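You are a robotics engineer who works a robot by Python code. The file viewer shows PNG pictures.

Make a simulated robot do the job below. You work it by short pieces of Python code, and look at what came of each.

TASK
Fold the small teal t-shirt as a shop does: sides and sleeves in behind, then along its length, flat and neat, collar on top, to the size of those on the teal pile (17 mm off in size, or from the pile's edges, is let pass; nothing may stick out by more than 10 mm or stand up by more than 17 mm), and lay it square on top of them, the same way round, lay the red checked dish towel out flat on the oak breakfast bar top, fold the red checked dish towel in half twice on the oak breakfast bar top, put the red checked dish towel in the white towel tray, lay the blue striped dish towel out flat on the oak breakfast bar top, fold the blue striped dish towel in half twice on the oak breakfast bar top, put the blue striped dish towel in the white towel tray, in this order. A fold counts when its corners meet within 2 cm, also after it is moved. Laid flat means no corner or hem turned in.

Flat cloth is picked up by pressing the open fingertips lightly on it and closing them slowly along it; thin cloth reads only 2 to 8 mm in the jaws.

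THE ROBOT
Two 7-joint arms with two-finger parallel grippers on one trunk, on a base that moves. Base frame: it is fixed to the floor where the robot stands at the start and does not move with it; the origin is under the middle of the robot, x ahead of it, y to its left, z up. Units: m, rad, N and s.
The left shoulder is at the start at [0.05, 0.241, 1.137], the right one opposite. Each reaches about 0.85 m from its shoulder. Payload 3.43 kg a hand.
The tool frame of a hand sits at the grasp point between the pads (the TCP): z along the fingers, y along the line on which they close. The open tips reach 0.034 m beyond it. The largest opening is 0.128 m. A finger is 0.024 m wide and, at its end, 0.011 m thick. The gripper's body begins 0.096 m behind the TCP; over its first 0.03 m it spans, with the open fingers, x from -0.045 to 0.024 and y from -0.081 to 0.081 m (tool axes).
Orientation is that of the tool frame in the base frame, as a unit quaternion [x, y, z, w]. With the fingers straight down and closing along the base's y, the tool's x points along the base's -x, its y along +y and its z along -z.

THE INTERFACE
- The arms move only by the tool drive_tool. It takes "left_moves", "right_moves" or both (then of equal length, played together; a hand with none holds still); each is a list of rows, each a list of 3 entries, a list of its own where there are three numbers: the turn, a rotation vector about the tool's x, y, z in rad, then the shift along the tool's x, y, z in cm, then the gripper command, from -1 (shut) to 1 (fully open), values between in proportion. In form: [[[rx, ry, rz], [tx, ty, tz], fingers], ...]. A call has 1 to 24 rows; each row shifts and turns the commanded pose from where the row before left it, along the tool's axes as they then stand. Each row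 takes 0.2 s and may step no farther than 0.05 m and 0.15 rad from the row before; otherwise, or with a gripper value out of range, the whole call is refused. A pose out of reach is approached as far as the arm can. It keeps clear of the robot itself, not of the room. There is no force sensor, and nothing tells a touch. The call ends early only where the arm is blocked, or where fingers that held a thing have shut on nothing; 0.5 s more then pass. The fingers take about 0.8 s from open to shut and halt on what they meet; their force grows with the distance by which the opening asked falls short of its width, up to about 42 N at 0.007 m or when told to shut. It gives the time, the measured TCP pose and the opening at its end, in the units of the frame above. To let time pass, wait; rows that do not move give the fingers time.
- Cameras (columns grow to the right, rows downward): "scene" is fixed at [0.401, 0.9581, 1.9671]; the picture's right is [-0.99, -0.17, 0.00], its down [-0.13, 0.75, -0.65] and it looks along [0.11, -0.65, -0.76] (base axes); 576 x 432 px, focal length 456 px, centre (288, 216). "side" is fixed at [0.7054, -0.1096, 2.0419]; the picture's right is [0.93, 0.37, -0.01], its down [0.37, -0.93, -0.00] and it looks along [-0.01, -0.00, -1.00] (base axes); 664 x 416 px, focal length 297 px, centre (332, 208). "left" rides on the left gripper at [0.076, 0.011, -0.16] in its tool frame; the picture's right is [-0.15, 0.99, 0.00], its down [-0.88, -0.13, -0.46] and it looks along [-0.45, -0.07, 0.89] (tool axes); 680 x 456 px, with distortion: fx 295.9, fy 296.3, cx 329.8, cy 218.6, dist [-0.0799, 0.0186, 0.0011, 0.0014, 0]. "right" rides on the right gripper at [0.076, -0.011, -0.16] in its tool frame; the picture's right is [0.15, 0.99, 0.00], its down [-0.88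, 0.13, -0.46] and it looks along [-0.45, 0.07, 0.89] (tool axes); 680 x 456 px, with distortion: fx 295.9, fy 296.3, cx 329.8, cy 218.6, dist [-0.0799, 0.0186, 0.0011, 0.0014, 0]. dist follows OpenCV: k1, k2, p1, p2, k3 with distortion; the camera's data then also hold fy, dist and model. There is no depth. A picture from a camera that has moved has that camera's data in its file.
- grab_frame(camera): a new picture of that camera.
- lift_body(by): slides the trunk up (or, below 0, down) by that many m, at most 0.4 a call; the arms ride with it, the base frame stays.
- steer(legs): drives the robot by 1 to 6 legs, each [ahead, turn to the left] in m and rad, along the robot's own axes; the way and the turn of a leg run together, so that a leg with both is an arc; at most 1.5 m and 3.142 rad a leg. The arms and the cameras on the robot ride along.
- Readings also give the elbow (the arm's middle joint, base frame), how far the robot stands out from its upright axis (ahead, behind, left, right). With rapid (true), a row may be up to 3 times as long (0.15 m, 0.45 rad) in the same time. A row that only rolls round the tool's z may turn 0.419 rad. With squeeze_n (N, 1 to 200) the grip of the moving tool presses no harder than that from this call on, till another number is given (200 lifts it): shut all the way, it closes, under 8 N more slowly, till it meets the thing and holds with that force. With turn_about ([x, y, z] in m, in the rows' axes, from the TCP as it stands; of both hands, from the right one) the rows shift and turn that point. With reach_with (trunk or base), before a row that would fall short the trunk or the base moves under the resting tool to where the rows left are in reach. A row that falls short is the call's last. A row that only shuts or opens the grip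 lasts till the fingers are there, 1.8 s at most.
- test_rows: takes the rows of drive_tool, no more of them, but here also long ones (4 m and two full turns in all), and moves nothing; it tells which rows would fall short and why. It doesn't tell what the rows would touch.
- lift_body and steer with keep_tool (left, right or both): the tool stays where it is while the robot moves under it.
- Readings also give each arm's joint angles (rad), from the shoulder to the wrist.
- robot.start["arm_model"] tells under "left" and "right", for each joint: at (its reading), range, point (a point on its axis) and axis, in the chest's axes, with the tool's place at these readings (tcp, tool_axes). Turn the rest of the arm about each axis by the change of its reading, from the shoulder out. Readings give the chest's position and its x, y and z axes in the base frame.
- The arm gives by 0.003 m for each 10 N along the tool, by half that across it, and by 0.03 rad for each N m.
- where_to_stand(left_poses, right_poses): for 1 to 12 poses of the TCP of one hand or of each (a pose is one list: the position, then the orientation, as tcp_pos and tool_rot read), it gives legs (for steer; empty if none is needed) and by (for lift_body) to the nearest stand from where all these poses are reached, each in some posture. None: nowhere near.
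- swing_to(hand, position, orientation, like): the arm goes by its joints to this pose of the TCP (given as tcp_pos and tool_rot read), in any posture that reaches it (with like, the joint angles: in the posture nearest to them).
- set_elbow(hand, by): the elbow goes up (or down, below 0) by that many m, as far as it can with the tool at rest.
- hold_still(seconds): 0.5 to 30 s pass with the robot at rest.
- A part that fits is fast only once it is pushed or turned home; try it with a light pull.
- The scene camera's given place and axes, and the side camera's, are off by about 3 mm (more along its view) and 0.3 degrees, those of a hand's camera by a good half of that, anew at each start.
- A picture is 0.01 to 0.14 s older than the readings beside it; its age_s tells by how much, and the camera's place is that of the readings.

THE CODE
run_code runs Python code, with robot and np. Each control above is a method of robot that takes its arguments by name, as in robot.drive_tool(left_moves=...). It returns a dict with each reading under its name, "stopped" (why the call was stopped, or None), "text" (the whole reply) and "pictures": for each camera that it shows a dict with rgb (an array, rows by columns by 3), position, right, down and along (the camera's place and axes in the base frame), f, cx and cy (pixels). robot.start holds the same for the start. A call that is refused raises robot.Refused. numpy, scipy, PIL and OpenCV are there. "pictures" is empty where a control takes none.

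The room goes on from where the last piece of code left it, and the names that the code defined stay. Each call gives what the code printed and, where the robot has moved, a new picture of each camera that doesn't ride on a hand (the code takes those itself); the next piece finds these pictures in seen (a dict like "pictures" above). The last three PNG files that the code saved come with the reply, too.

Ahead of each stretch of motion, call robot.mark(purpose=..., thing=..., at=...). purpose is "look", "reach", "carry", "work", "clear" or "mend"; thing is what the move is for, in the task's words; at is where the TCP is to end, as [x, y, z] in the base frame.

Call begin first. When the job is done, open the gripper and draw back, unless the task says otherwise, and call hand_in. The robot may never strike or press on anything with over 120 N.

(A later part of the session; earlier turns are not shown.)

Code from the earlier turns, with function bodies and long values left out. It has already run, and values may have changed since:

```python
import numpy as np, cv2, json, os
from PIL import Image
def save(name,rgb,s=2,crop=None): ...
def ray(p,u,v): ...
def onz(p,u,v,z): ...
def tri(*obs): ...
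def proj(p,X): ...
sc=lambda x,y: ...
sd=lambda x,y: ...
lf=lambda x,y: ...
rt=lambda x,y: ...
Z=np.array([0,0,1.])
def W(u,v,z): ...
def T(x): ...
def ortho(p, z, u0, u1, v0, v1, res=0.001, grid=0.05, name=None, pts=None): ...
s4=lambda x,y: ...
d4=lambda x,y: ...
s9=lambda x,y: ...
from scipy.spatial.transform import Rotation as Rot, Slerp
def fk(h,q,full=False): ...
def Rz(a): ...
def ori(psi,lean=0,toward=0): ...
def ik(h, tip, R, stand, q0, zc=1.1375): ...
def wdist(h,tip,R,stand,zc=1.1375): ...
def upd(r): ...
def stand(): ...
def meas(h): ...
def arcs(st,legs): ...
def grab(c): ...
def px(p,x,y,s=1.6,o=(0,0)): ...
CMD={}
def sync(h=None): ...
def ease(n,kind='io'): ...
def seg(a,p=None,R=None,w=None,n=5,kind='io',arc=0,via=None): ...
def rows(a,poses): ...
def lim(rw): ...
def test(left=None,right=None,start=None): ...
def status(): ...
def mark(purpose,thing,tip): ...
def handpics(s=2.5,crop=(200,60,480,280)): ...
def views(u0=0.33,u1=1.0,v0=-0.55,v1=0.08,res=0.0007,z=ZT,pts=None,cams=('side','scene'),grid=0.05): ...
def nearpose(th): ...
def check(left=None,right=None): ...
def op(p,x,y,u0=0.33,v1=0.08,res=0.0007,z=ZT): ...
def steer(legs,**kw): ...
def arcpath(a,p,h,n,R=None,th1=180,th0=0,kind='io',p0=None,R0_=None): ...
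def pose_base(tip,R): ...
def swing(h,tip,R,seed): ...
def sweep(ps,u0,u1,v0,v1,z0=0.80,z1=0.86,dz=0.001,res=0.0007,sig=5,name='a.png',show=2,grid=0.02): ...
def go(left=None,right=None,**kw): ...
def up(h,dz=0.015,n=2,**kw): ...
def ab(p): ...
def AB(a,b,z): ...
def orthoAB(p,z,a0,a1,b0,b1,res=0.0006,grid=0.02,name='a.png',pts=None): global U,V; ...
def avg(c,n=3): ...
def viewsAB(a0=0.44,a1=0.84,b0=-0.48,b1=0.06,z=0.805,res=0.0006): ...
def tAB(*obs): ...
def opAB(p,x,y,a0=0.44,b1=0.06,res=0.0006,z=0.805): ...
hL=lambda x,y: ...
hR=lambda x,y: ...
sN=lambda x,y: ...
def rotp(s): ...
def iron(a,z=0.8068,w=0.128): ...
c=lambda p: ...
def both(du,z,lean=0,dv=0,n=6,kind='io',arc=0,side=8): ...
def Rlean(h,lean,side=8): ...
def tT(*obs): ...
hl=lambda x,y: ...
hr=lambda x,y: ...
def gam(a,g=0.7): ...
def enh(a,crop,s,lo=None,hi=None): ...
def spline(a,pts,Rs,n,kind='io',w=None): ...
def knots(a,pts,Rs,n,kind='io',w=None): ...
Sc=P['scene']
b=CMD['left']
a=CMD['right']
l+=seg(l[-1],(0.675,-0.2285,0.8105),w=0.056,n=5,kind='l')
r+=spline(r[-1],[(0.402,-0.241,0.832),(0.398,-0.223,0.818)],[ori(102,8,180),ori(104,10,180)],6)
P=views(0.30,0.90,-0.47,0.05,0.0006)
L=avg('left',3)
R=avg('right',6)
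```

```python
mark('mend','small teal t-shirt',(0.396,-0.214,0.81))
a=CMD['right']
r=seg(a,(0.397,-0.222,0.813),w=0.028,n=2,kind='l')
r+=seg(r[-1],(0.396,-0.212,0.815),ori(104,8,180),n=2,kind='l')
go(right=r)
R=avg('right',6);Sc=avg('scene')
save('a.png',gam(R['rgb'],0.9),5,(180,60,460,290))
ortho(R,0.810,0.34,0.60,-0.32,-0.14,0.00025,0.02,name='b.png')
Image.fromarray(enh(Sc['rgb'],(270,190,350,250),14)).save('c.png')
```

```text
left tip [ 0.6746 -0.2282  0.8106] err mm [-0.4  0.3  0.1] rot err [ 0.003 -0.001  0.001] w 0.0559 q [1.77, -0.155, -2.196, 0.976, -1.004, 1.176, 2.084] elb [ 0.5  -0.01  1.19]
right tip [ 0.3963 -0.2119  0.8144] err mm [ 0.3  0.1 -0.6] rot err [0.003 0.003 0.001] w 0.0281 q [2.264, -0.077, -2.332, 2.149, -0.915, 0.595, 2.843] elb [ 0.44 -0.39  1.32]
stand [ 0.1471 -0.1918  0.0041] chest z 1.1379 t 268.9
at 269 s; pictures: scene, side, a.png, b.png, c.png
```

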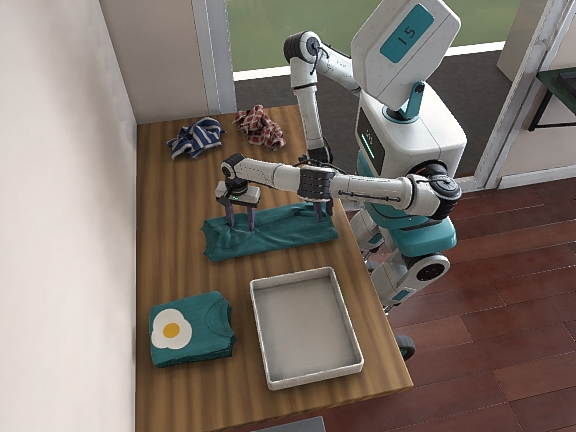

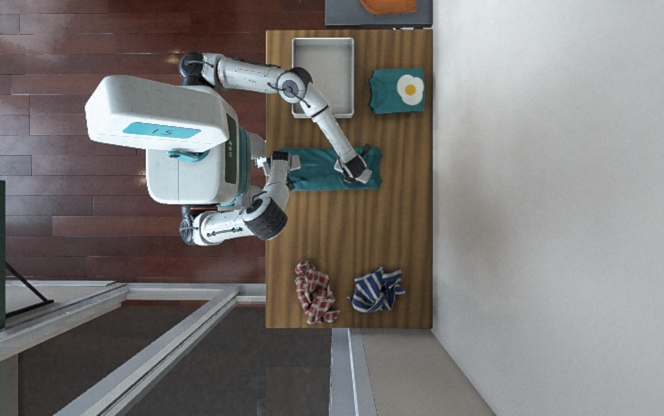

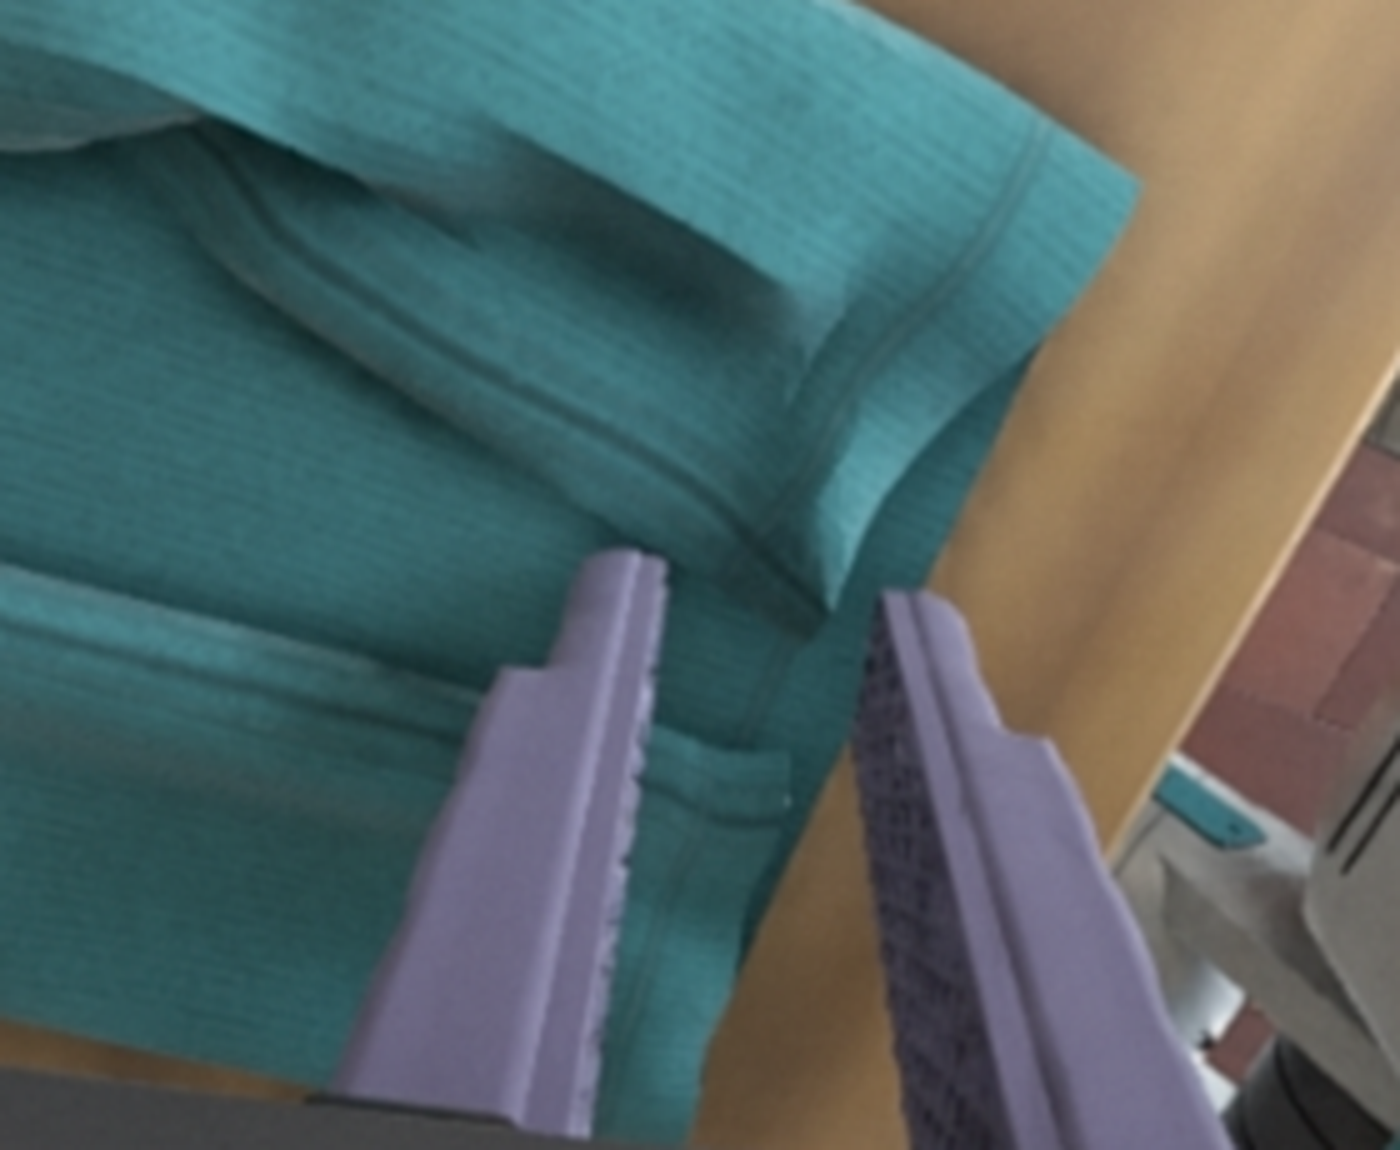

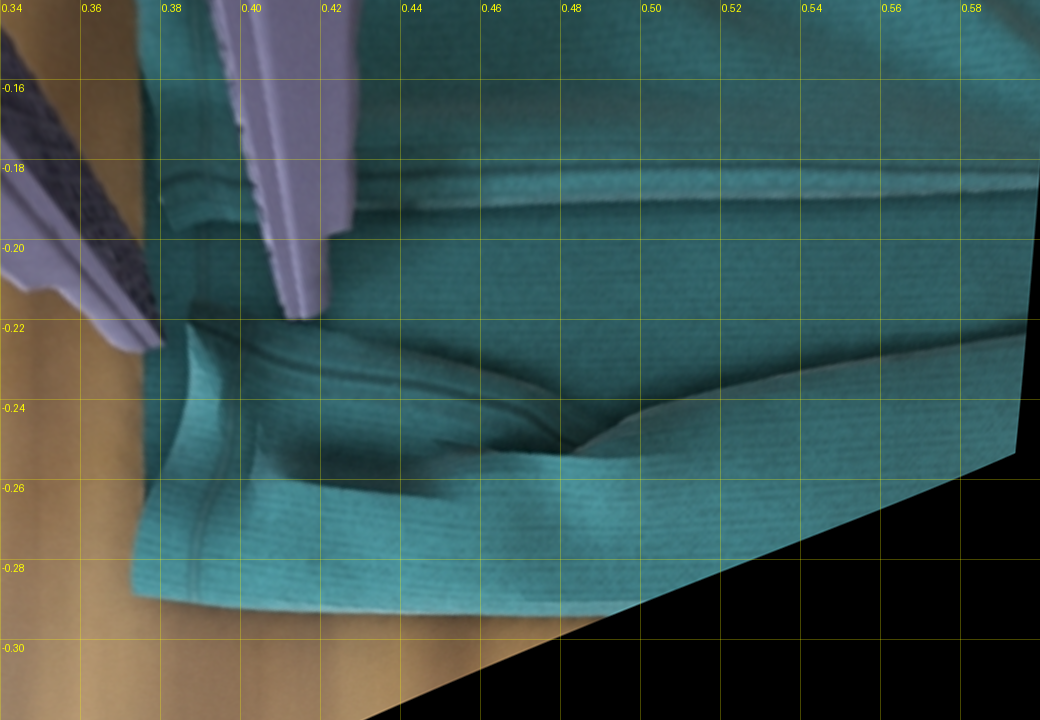

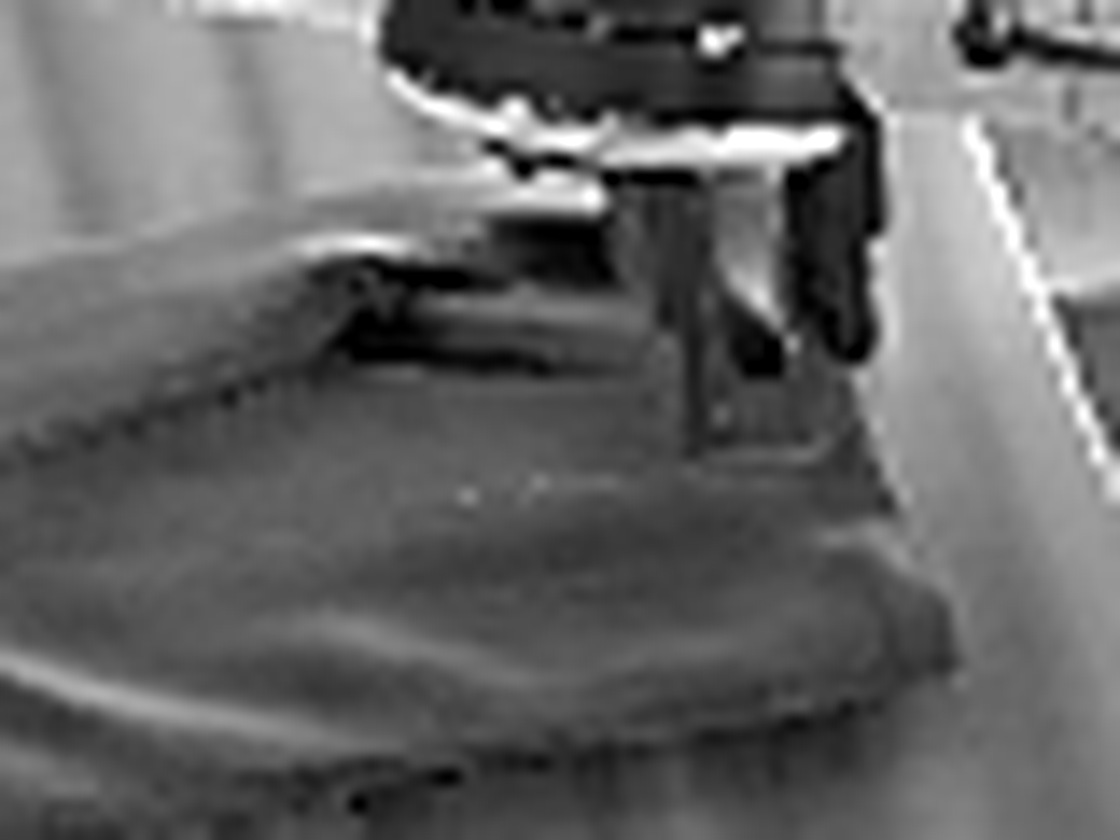

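```python
a=CMD['right']
r=seg(a,(0.395,-0.2175,0.8062),ori(104,6,180),n=2,kind='l')
r+=seg(r[-1],(0.3955,-0.2175,0.8062),w=0.0,n=4,kind='l')
r+=[(r[-1][0]+[0,0,0.0002],r[-1][1],0.0),(r[-1][0]+[0,0,0.0004],r[-1][1],0.0)]
r+=spline(r[-1],[(0.394,-0.226,0.835),(0.391,-0.246,0.854)],[ori(103,9,180),ori(102,11,180)],5)
go(right=r)
R=avg('right',4);Sc=avg('scene')
save('a.png',gam(R['rgb'],0.9),3,(0,0,520,320))
Image.fromarray(enh(Sc['rgb'],(255,185,350,255),12)).save('c.png')
```

```text
left tip [ 0.6746 -0.2281  0.8106] err mm [-0.4  0.4  0.1] rot err [ 0.003 -0.001  0.001] w 0.0559 q [1.77, -0.155, -2.196, 0.976, -1.004, 1.176, 2.084] elb [ 0.5  -0.01  1.19]
right tip [ 0.3911 -0.2461  0.8533] err mm [ 0.1 -0.1 -0.7] rot err [ 0.002 -0.002  0.001] w 0.0025 q [2.334, 0.108, -2.314, 2.227, -0.834, 0.716, 2.749] elb [ 0.43 -0.45  1.34]
stand [ 0.1471 -0.1918  0.0041] chest z 1.1378 t 273.4
at 273 s; pictures: scene, side, a.png, c.png
```

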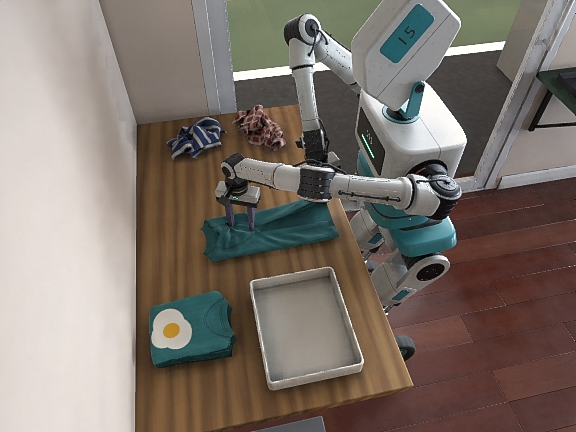

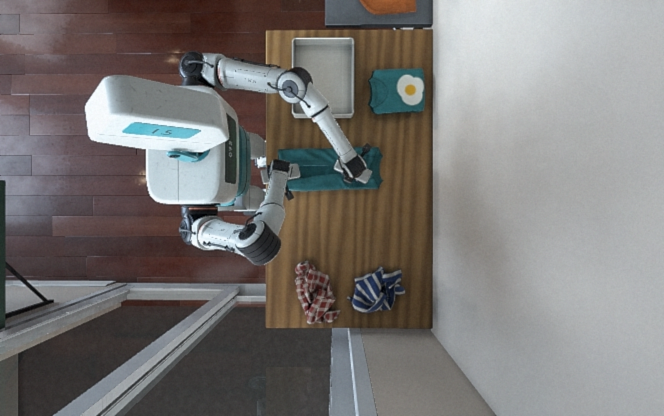

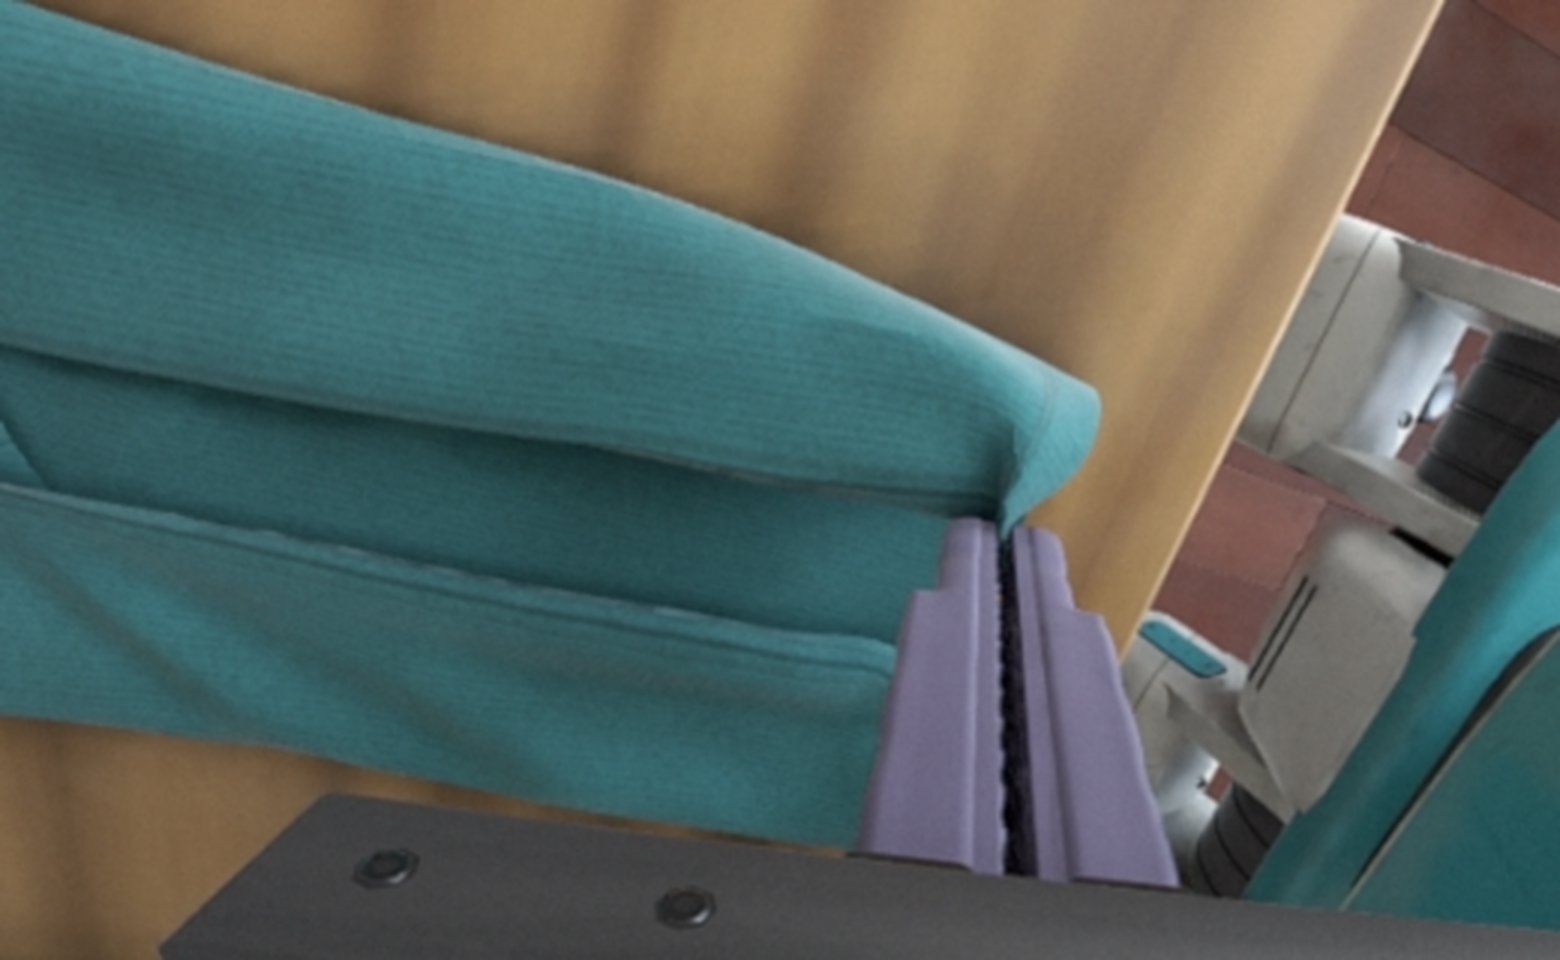

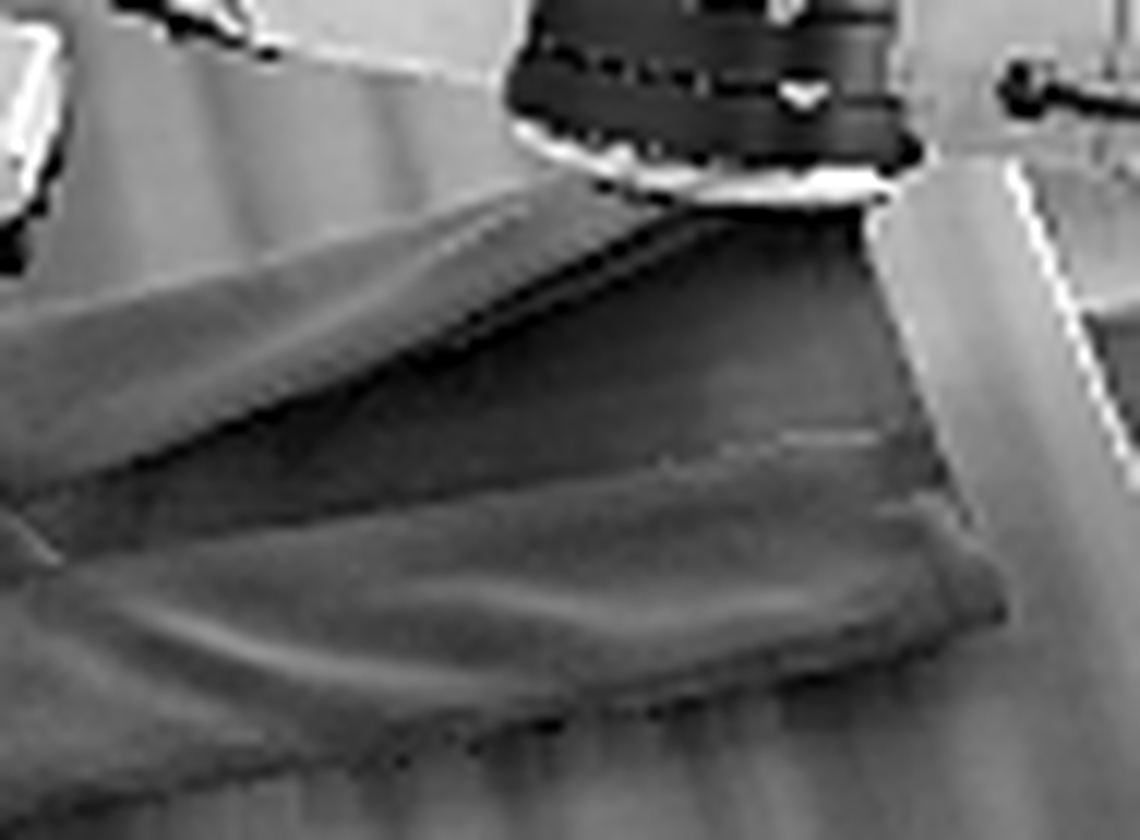

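```python
mark('work','small teal t-shirt',(0.388,-0.221,0.812))
a=CMD['right'];b=CMD['left']
r=spline(a,[(0.389,-0.229,0.834),(0.388,-0.220,0.812)],[ori(102,12,180),ori(102,12,180)],5)
r+=seg(r[-1],(0.377,-0.221,0.812),ori(102,15,180),w=0.024,n=2,kind='l')
r+=seg(r[-1],(0.370,-0.222,0.814),ori(102,16,180),n=1,kind='l')
r+=spline(r[-1],[(0.374,-0.228,0.85),(0.46,-0.275,0.87)],[ori(102,15,180),ori(97,4,180)],6,w=[0.024,0.01])
l=[b]*6+seg(b,(0.675,-0.225,0.855),n=3,kind='i')
l+=seg(l[-1],(0.70,-0.135,0.875),ori(262,0,0),0.01,n=5,kind='o')
go(l,r)
P=views(0.30,0.90,-0.40,-0.02,0.0006)
L=avg('left',3);R=avg('right',3)
save('h.png',gam(np.hstack([L['rgb'][:320,60:640],R['rgb'][:320,40:620]])),1.7)
```

```text
left tip [ 0.6997 -0.1349  0.8749] err mm [-0.3  0.1 -0.1] rot err [-0.002 -0.001 -0.005] w 0.0097 q [1.927, 0.084, -2.208, 1.131, -0.956, 1.227, 2.244] elb [0.49 0.06 1.23]
right tip [ 0.4605 -0.275   0.8699] err mm [ 0.5 -0.  -0.1] rot err [-0.002 -0.001  0.004] w 0.0104 q [2.4, 0.194, -2.402, 2.168, -0.887, 0.757, 2.721] elb [ 0.42 -0.48  1.35]
stand [ 0.1471 -0.1918  0.0041] chest z 1.1374 t 277.4
at 277 s; pictures: scene, side, a.png, b.png, h.png
```

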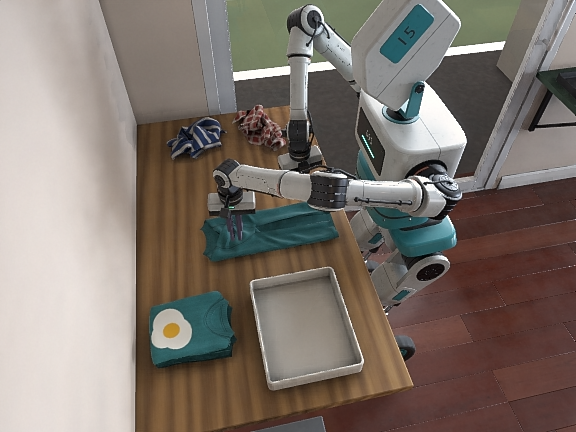

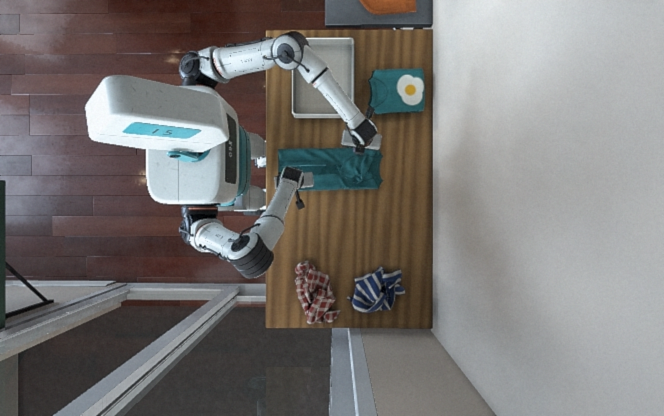

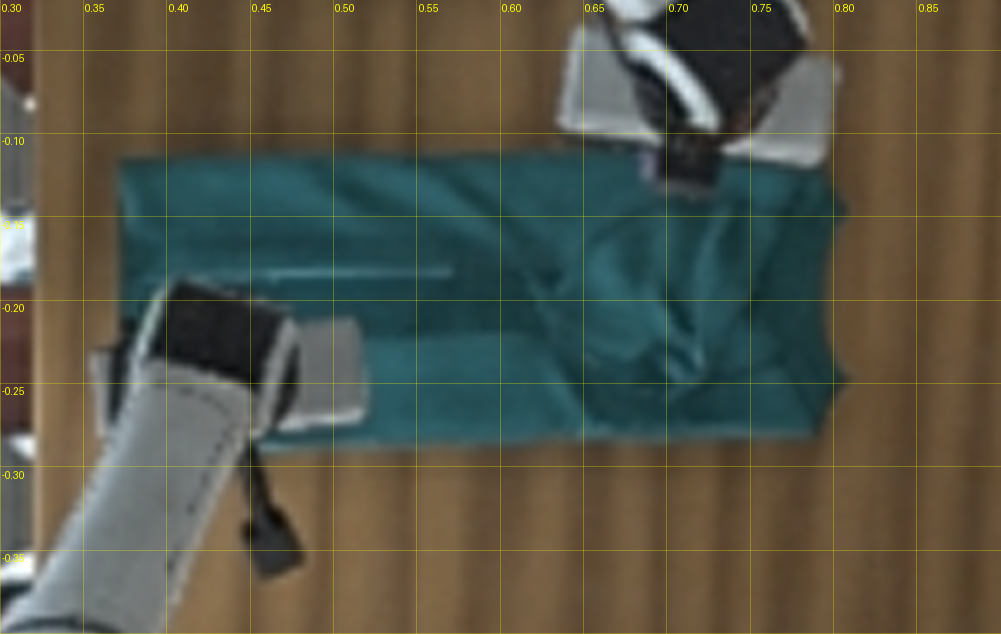

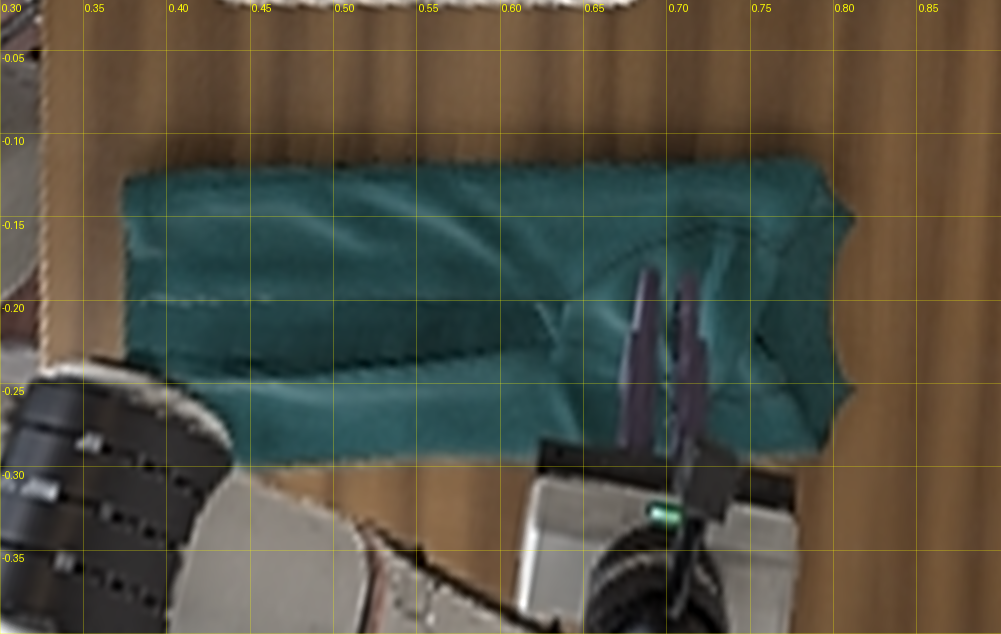

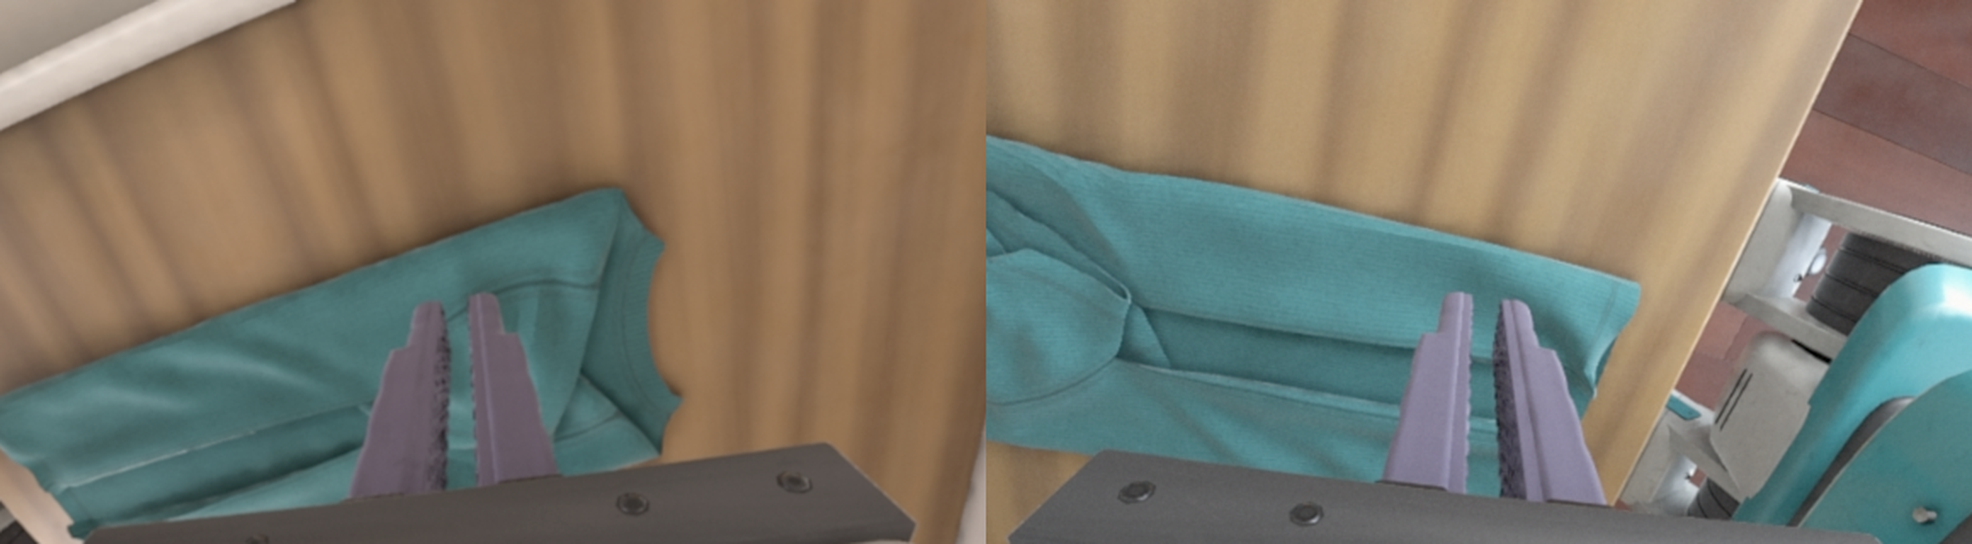

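```python
mark('work','small teal t-shirt',(0.705,-0.118,0.807))
a=CMD['right'];b=CMD['left']
l=seg(b,(0.705,-0.1175,0.835),ori(271,0,0),0.0,n=3,kind='i');l+=iron(l[-1],0.8072,0.128)
r=seg(a,(0.475,-0.281,0.835),ori(92,0,0),0.0,n=3,kind='i');r+=iron(r[-1],0.8072,0.128)
l+=seg(l[-1],l[-1][0]+Z*0.035,n=2,kind='i');r+=seg(r[-1],r[-1][0]+Z*0.035,n=2,kind='i')
l+=seg(l[-1],(0.50,-0.121,0.84),w=0.0,n=6,kind='l',arc=0.01);l+=iron(l[-1],0.8072,0.128)
r+=seg(r[-1],(0.705,-0.275,0.84),w=0.0,n=6,kind='l',arc=0.01);r+=iron(r[-1],0.8072,0.128)
l+=seg(l[-1],l[-1][0]+Z*0.05,n=3);r+=seg(r[-1],r[-1][0]+Z*0.05,n=3)
print(check(l,r))
```

```text
every row is in reach
at 277 s; pictures: scene, side
```

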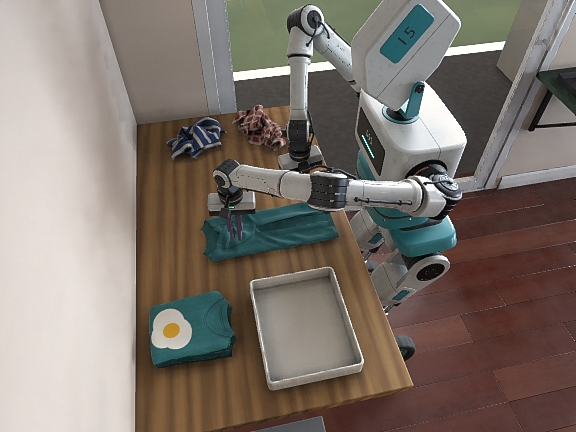

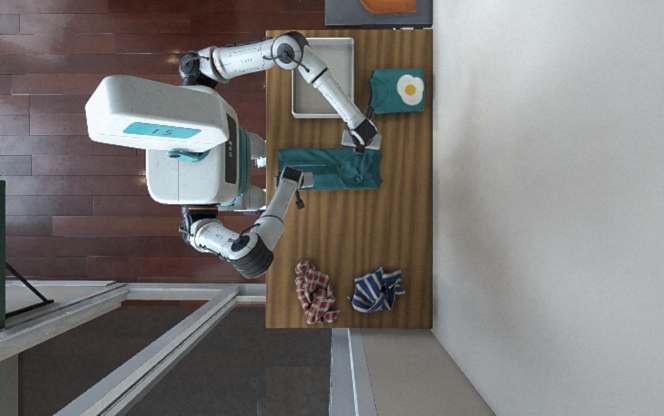

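```python
go(l,r)
P=views(0.30,0.90,-0.40,-0.02,0.0006)
L=avg('left',3);R=avg('right',3)
save('h.png',gam(np.hstack([L['rgb'][:320,60:640],R['rgb'][:320,40:620]])),1.7)
```

```text
left tip [ 0.4992 -0.1203  0.8573] err mm [-0.8  0.7  0.1] rot err [ 0.003 -0.001 -0.002] w 0.1279 q [2.314, 0.148, -2.374, 2.058, -1.0, 0.771, 2.929] elb [0.43 0.09 1.34]
right tip [ 0.7054 -0.2745  0.8577] err mm [0.4 0.5 0.5] rot err [-0.    -0.003 -0.002] w 0.1281 q [1.88, 0.183, -2.171, 1.175, -1.056, 1.223, 2.349] elb [ 0.49 -0.47  1.22]
stand [ 0.1471 -0.1918  0.0041] chest z 1.1372 t 312.2
at 312 s; pictures: scene, side, a.png, b.png, h.png
```

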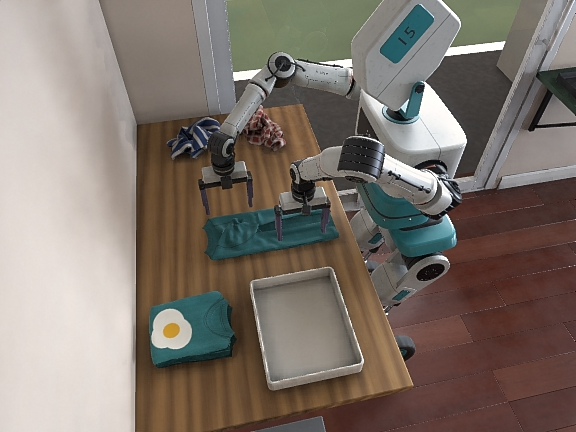

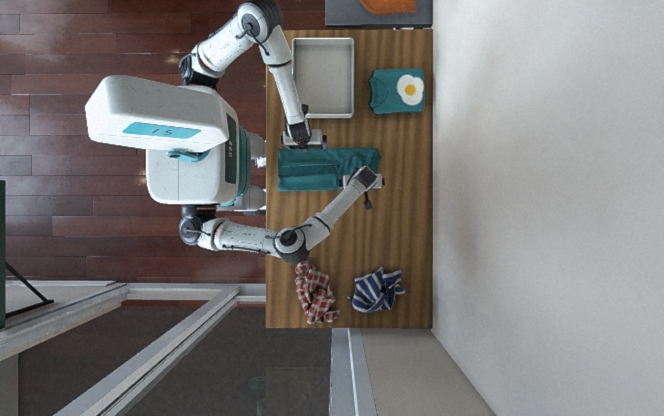

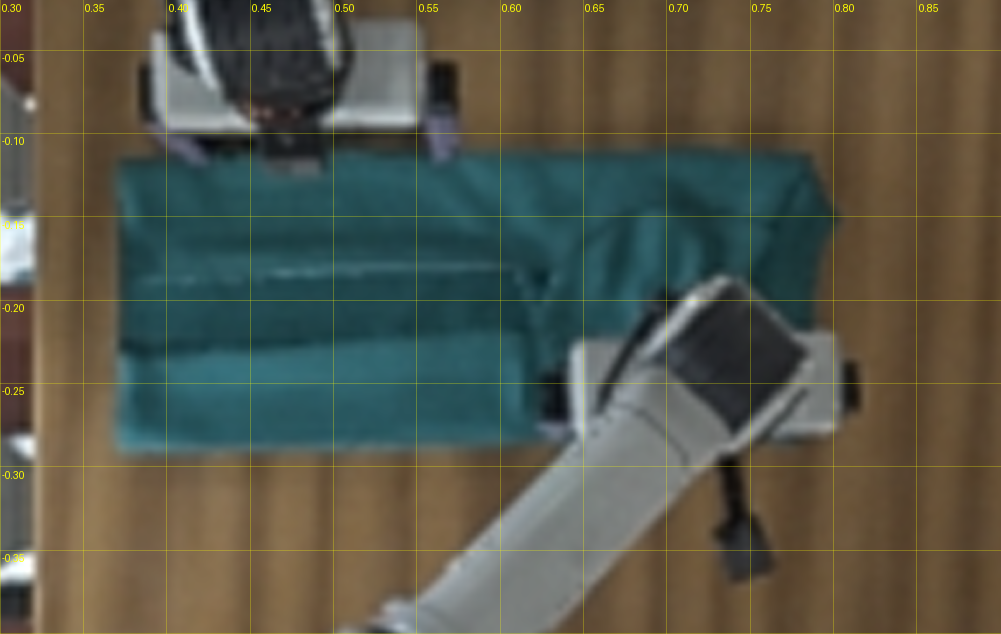

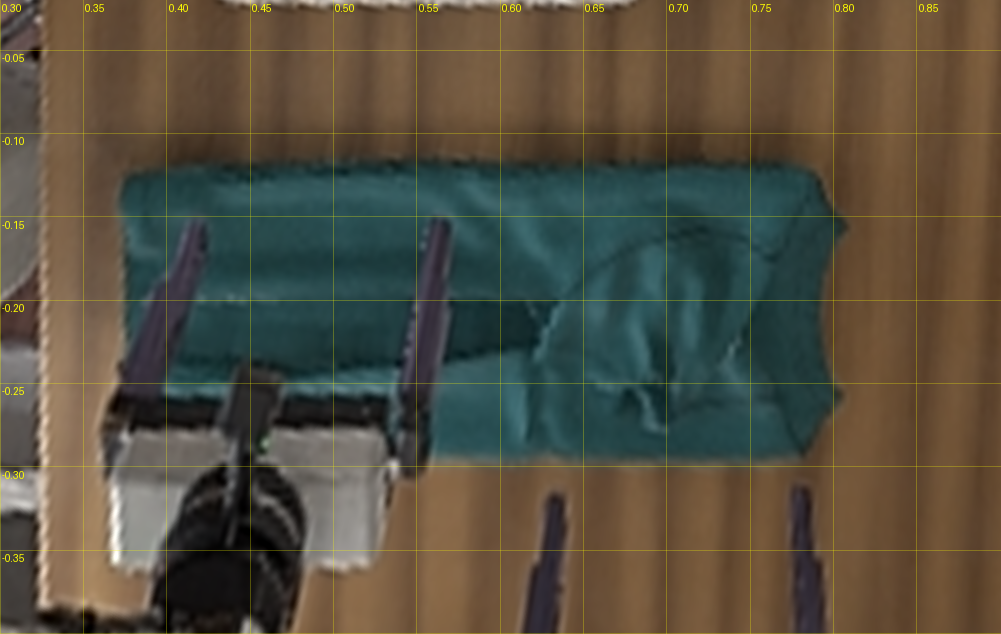

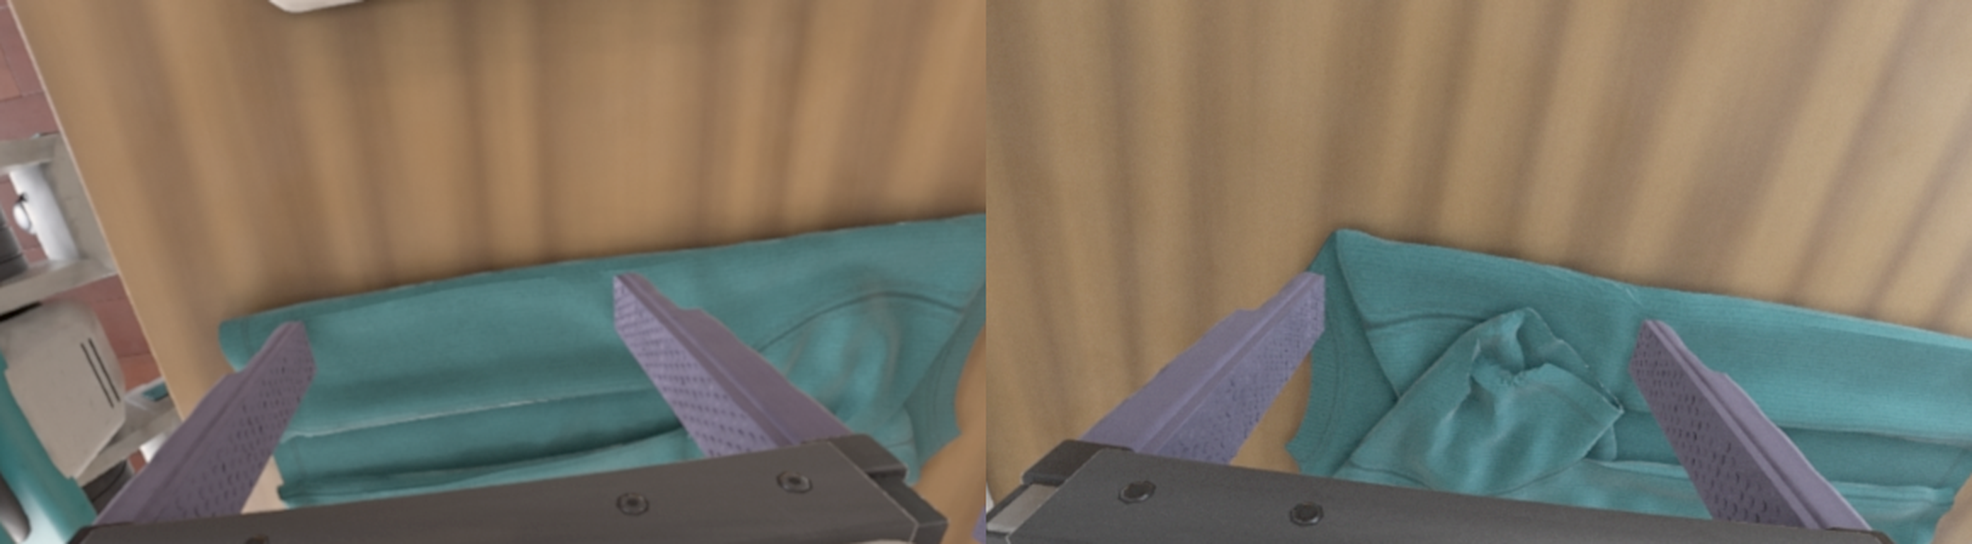

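```python
mark('reach','small teal t-shirt',(0.382,-0.131,0.803))
steer([[-0.112,0]])
def Rp(h,lean,side=3,yaw=0): return Rot.from_rotvec([0,0,np.radians(yaw)]).as_matrix()@Rlean(h,lean,side)
a=CMD['right'];b=CMD['left']
l=seg(b,(0.382,-0.130,0.842),Rp('left',4),0.030,n=7)
r=seg(a,(0.382,-0.274,0.842),Rp('right',4),0.030,n=7)
go(l,r)
L=avg('left',3);R=avg('right',3)
ortho(L,0.806,0.33,0.47,-0.21,-0.07,0.0002,0.01,name='a.png')
ortho(R,0.806,0.33,0.47,-0.33,-0.19,0.0002,0.01,name='b.png')
save('h.png',gam(np.hstack([L['rgb'][:320,140:560],R['rgb'][:320,120:540]])),2.2)
```

```text
left tip [ 0.3823 -0.1298  0.8418] err mm [ 0.3  0.2 -0.2] rot err [-0.001  0.002 -0.001] w 0.03 q [2.403, 0.026, -2.477, 2.157, -1.028, 0.508, 3.002] elb [0.31 0.05 1.36]
right tip [ 0.3812 -0.2732  0.8423] err mm [-0.8  0.8  0.3] rot err [ 0.002  0.    -0.002] w 0.0298 q [2.421, 0.105, -2.527, 2.218, -1.1, 0.499, 3.012] elb [ 0.31 -0.45  1.36]
stand [ 0.037  -0.1889 -0.0019] chest z 1.1373 t 316.0
at 316 s; pictures: scene, side, a.png, b.png, h.png
```

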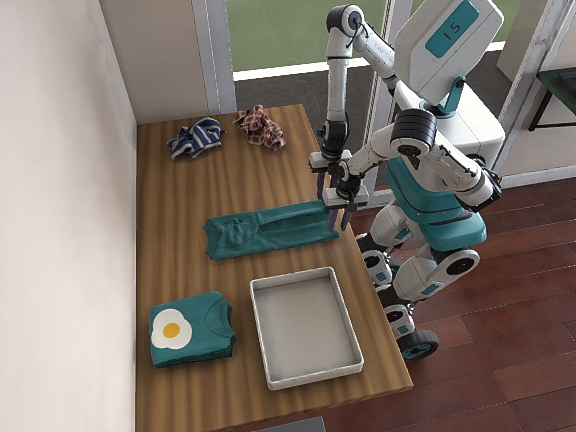

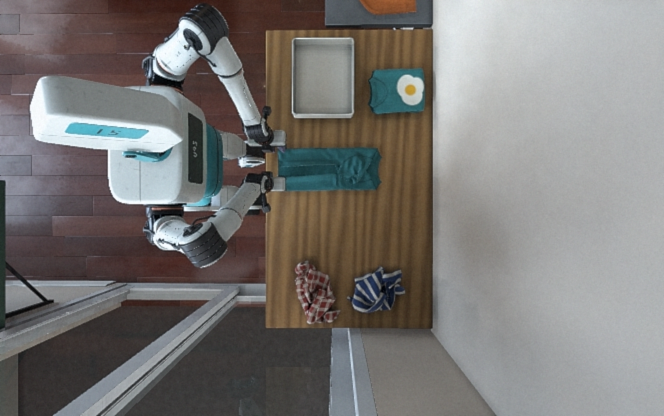

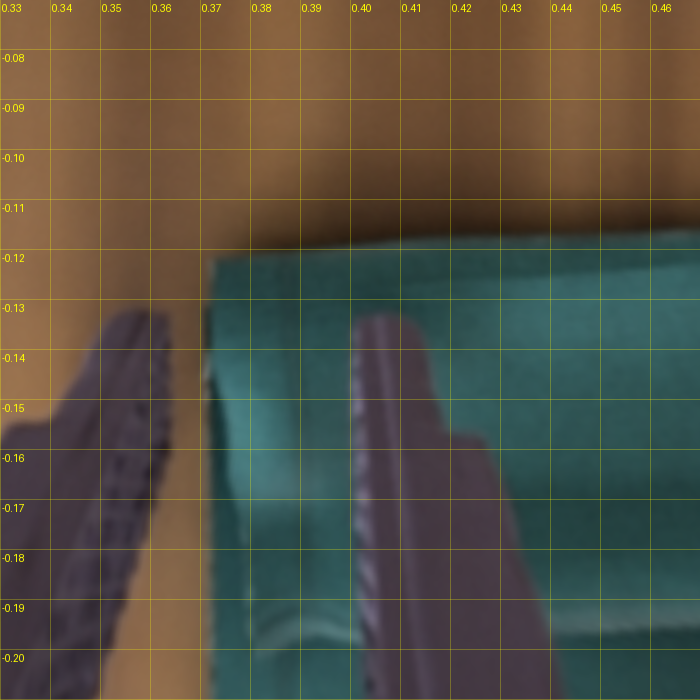

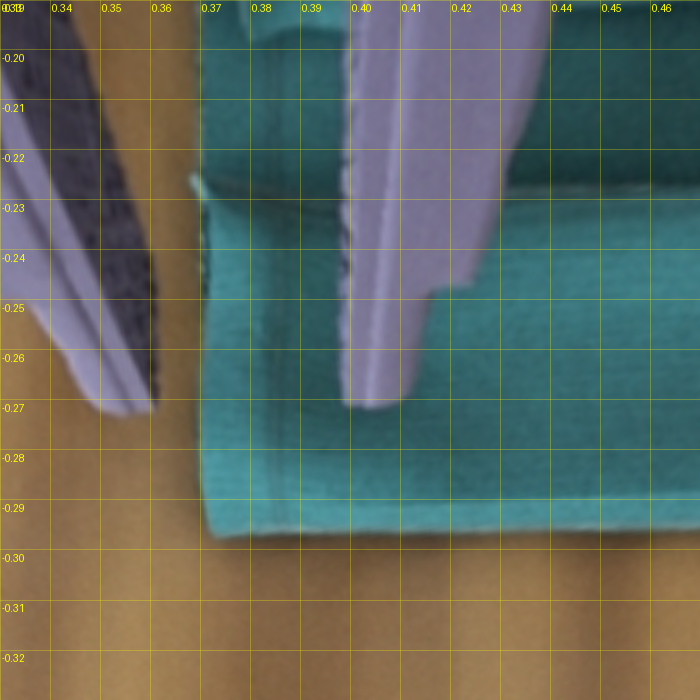

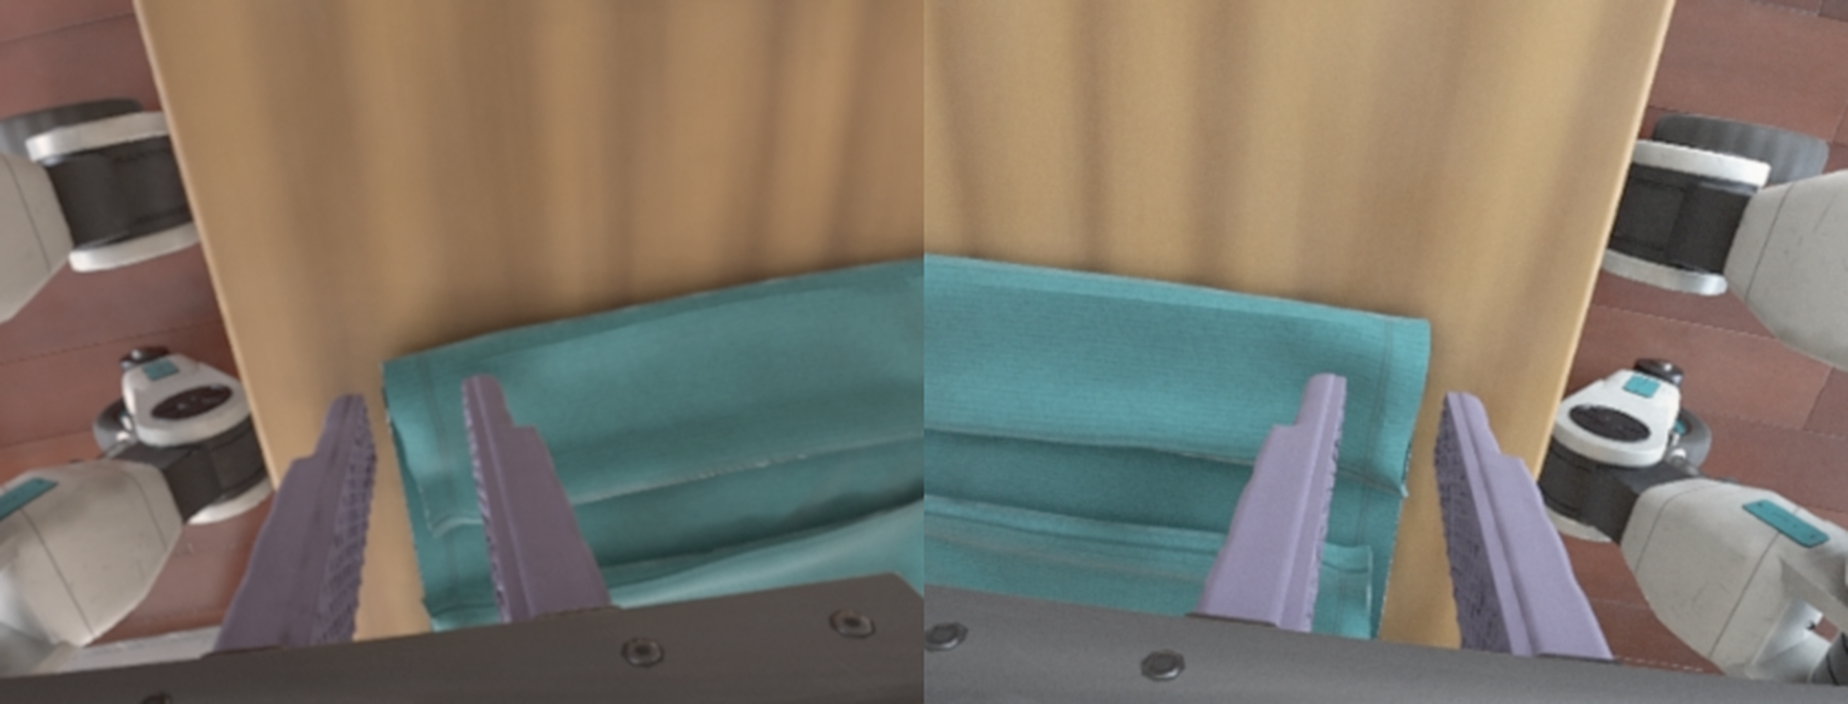

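```python
a=CMD['right'];b=CMD['left']
def pinch_seq(a,p,shift,n_down=4,n_close=5,R=None,w=None,dz=-0.0005):
    s=seg(a,p,R,w,n=n_down)
    s+=seg(s[-1],np.array(p)+np.array([shift[0],shift[1],dz]),w=0.0,n=n_close,kind='l')
    s+=[(s[-1][0]+[0,0,0.0002],s[-1][1],0.0),(s[-1][0]+[0,0,0.0004],s[-1][1],0.0)]
    return s
l=pinch_seq(b,(0.3825,-0.138,0.8026),(0.011,0))
r=pinch_seq(a,(0.382,-0.278,0.8026),(0.011,0))
l+=seg(l[-1],(0.402,-0.138,0.86),Rp('left',2),n=4)
r+=seg(r[-1],(0.402,-0.278,0.86),Rp('right',2),n=4)
go(l,r)
L=avg('left',3);R=avg('right',3);Sc=avg('scene')
save('c.png',gam(Sc['rgb']),7,(195,170,365,280))
save('h.png',gam(np.hstack([L['rgb'][:320,140:560],R['rgb'][:320,120:540]])),2.2)
```

```text
Traceback (most recent call last):
  File "code109", line 12, in <module>
    go(l,r)
    ~~^^^^^
  File "code45", line 14, in go
    return _go(out.get('left'),out.get('right'),**kw)
  File "code16", line 14, in go
    if 'every row is in reach' not in t: raise RuntimeError('not run: '+t)
                                         ^^^^^^^^^^^^^^^^^^^^^^^^^^^^^^^^^
RuntimeError: not run: right hand would fall short: row 2, 3 (row 2: joint 3, 7 at its end (1 is at the shoulder); short by 0.008 m and 0.0 rad; another posture of the arm reaches the last pose; with reach_with the robot looks for a place from which the rows are in reach)
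at 316 s; pictures: scene, side
```

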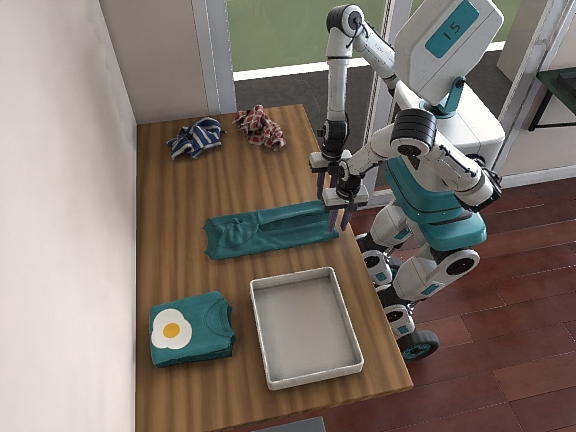

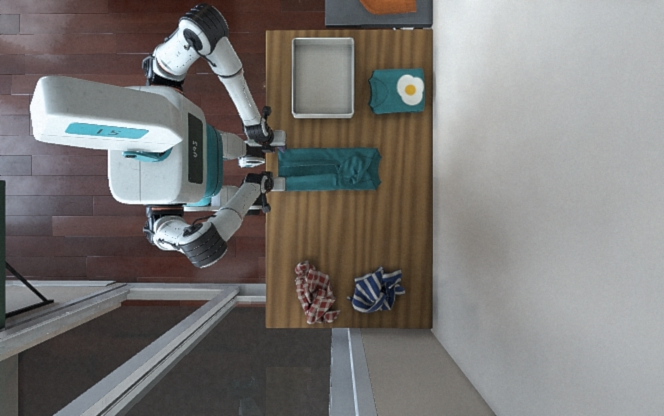

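```python
l=pinch_seq(b,(0.3825,-0.138,0.8024),(0.011,-0.0007),R=Rp('left',3,3,-4),w=0.031)
r=pinch_seq(a,(0.382,-0.278,0.8024),(0.011,0.001),R=Rp('right',3,3,5),w=0.031)
l+=seg(l[-1],(0.402,-0.138,0.86),Rp('left',1,3,-4),n=4)
r+=seg(r[-1],(0.402,-0.278,0.86),Rp('right',1,3,5),n=4)
go(l,r)
L=avg('left',3);R=avg('right',3);Sc=avg('scene')
save('c.png',gam(Sc['rgb']),7,(195,170,365,280))
save('h.png',gam(np.hstack([L['rgb'][:320,140:560],R['rgb'][:320,120:540]])),2.2)
```

```text
left tip [ 0.4025 -0.1383  0.8603] err mm [ 0.5 -0.3  0.3] rot err [ 0.002  0.002 -0.002] w 0.0032 q [2.334, 0.115, -2.396, 2.023, -0.927, 0.702, 2.777] elb [0.32 0.08 1.34]
right tip [ 0.4019 -0.2774  0.8602] err mm [-0.1  0.6  0.2] rot err [ 0.003  0.    -0.005] w 0.0036 q [2.334, 0.267, -2.431, 2.107, -1.038, 0.723, 2.77] elb [ 0.32 -0.5   1.34]
stand [ 0.037  -0.1889 -0.0019] chest z 1.1374 t 319.5
at 320 s; pictures: scene, side, c.png, h.png
```

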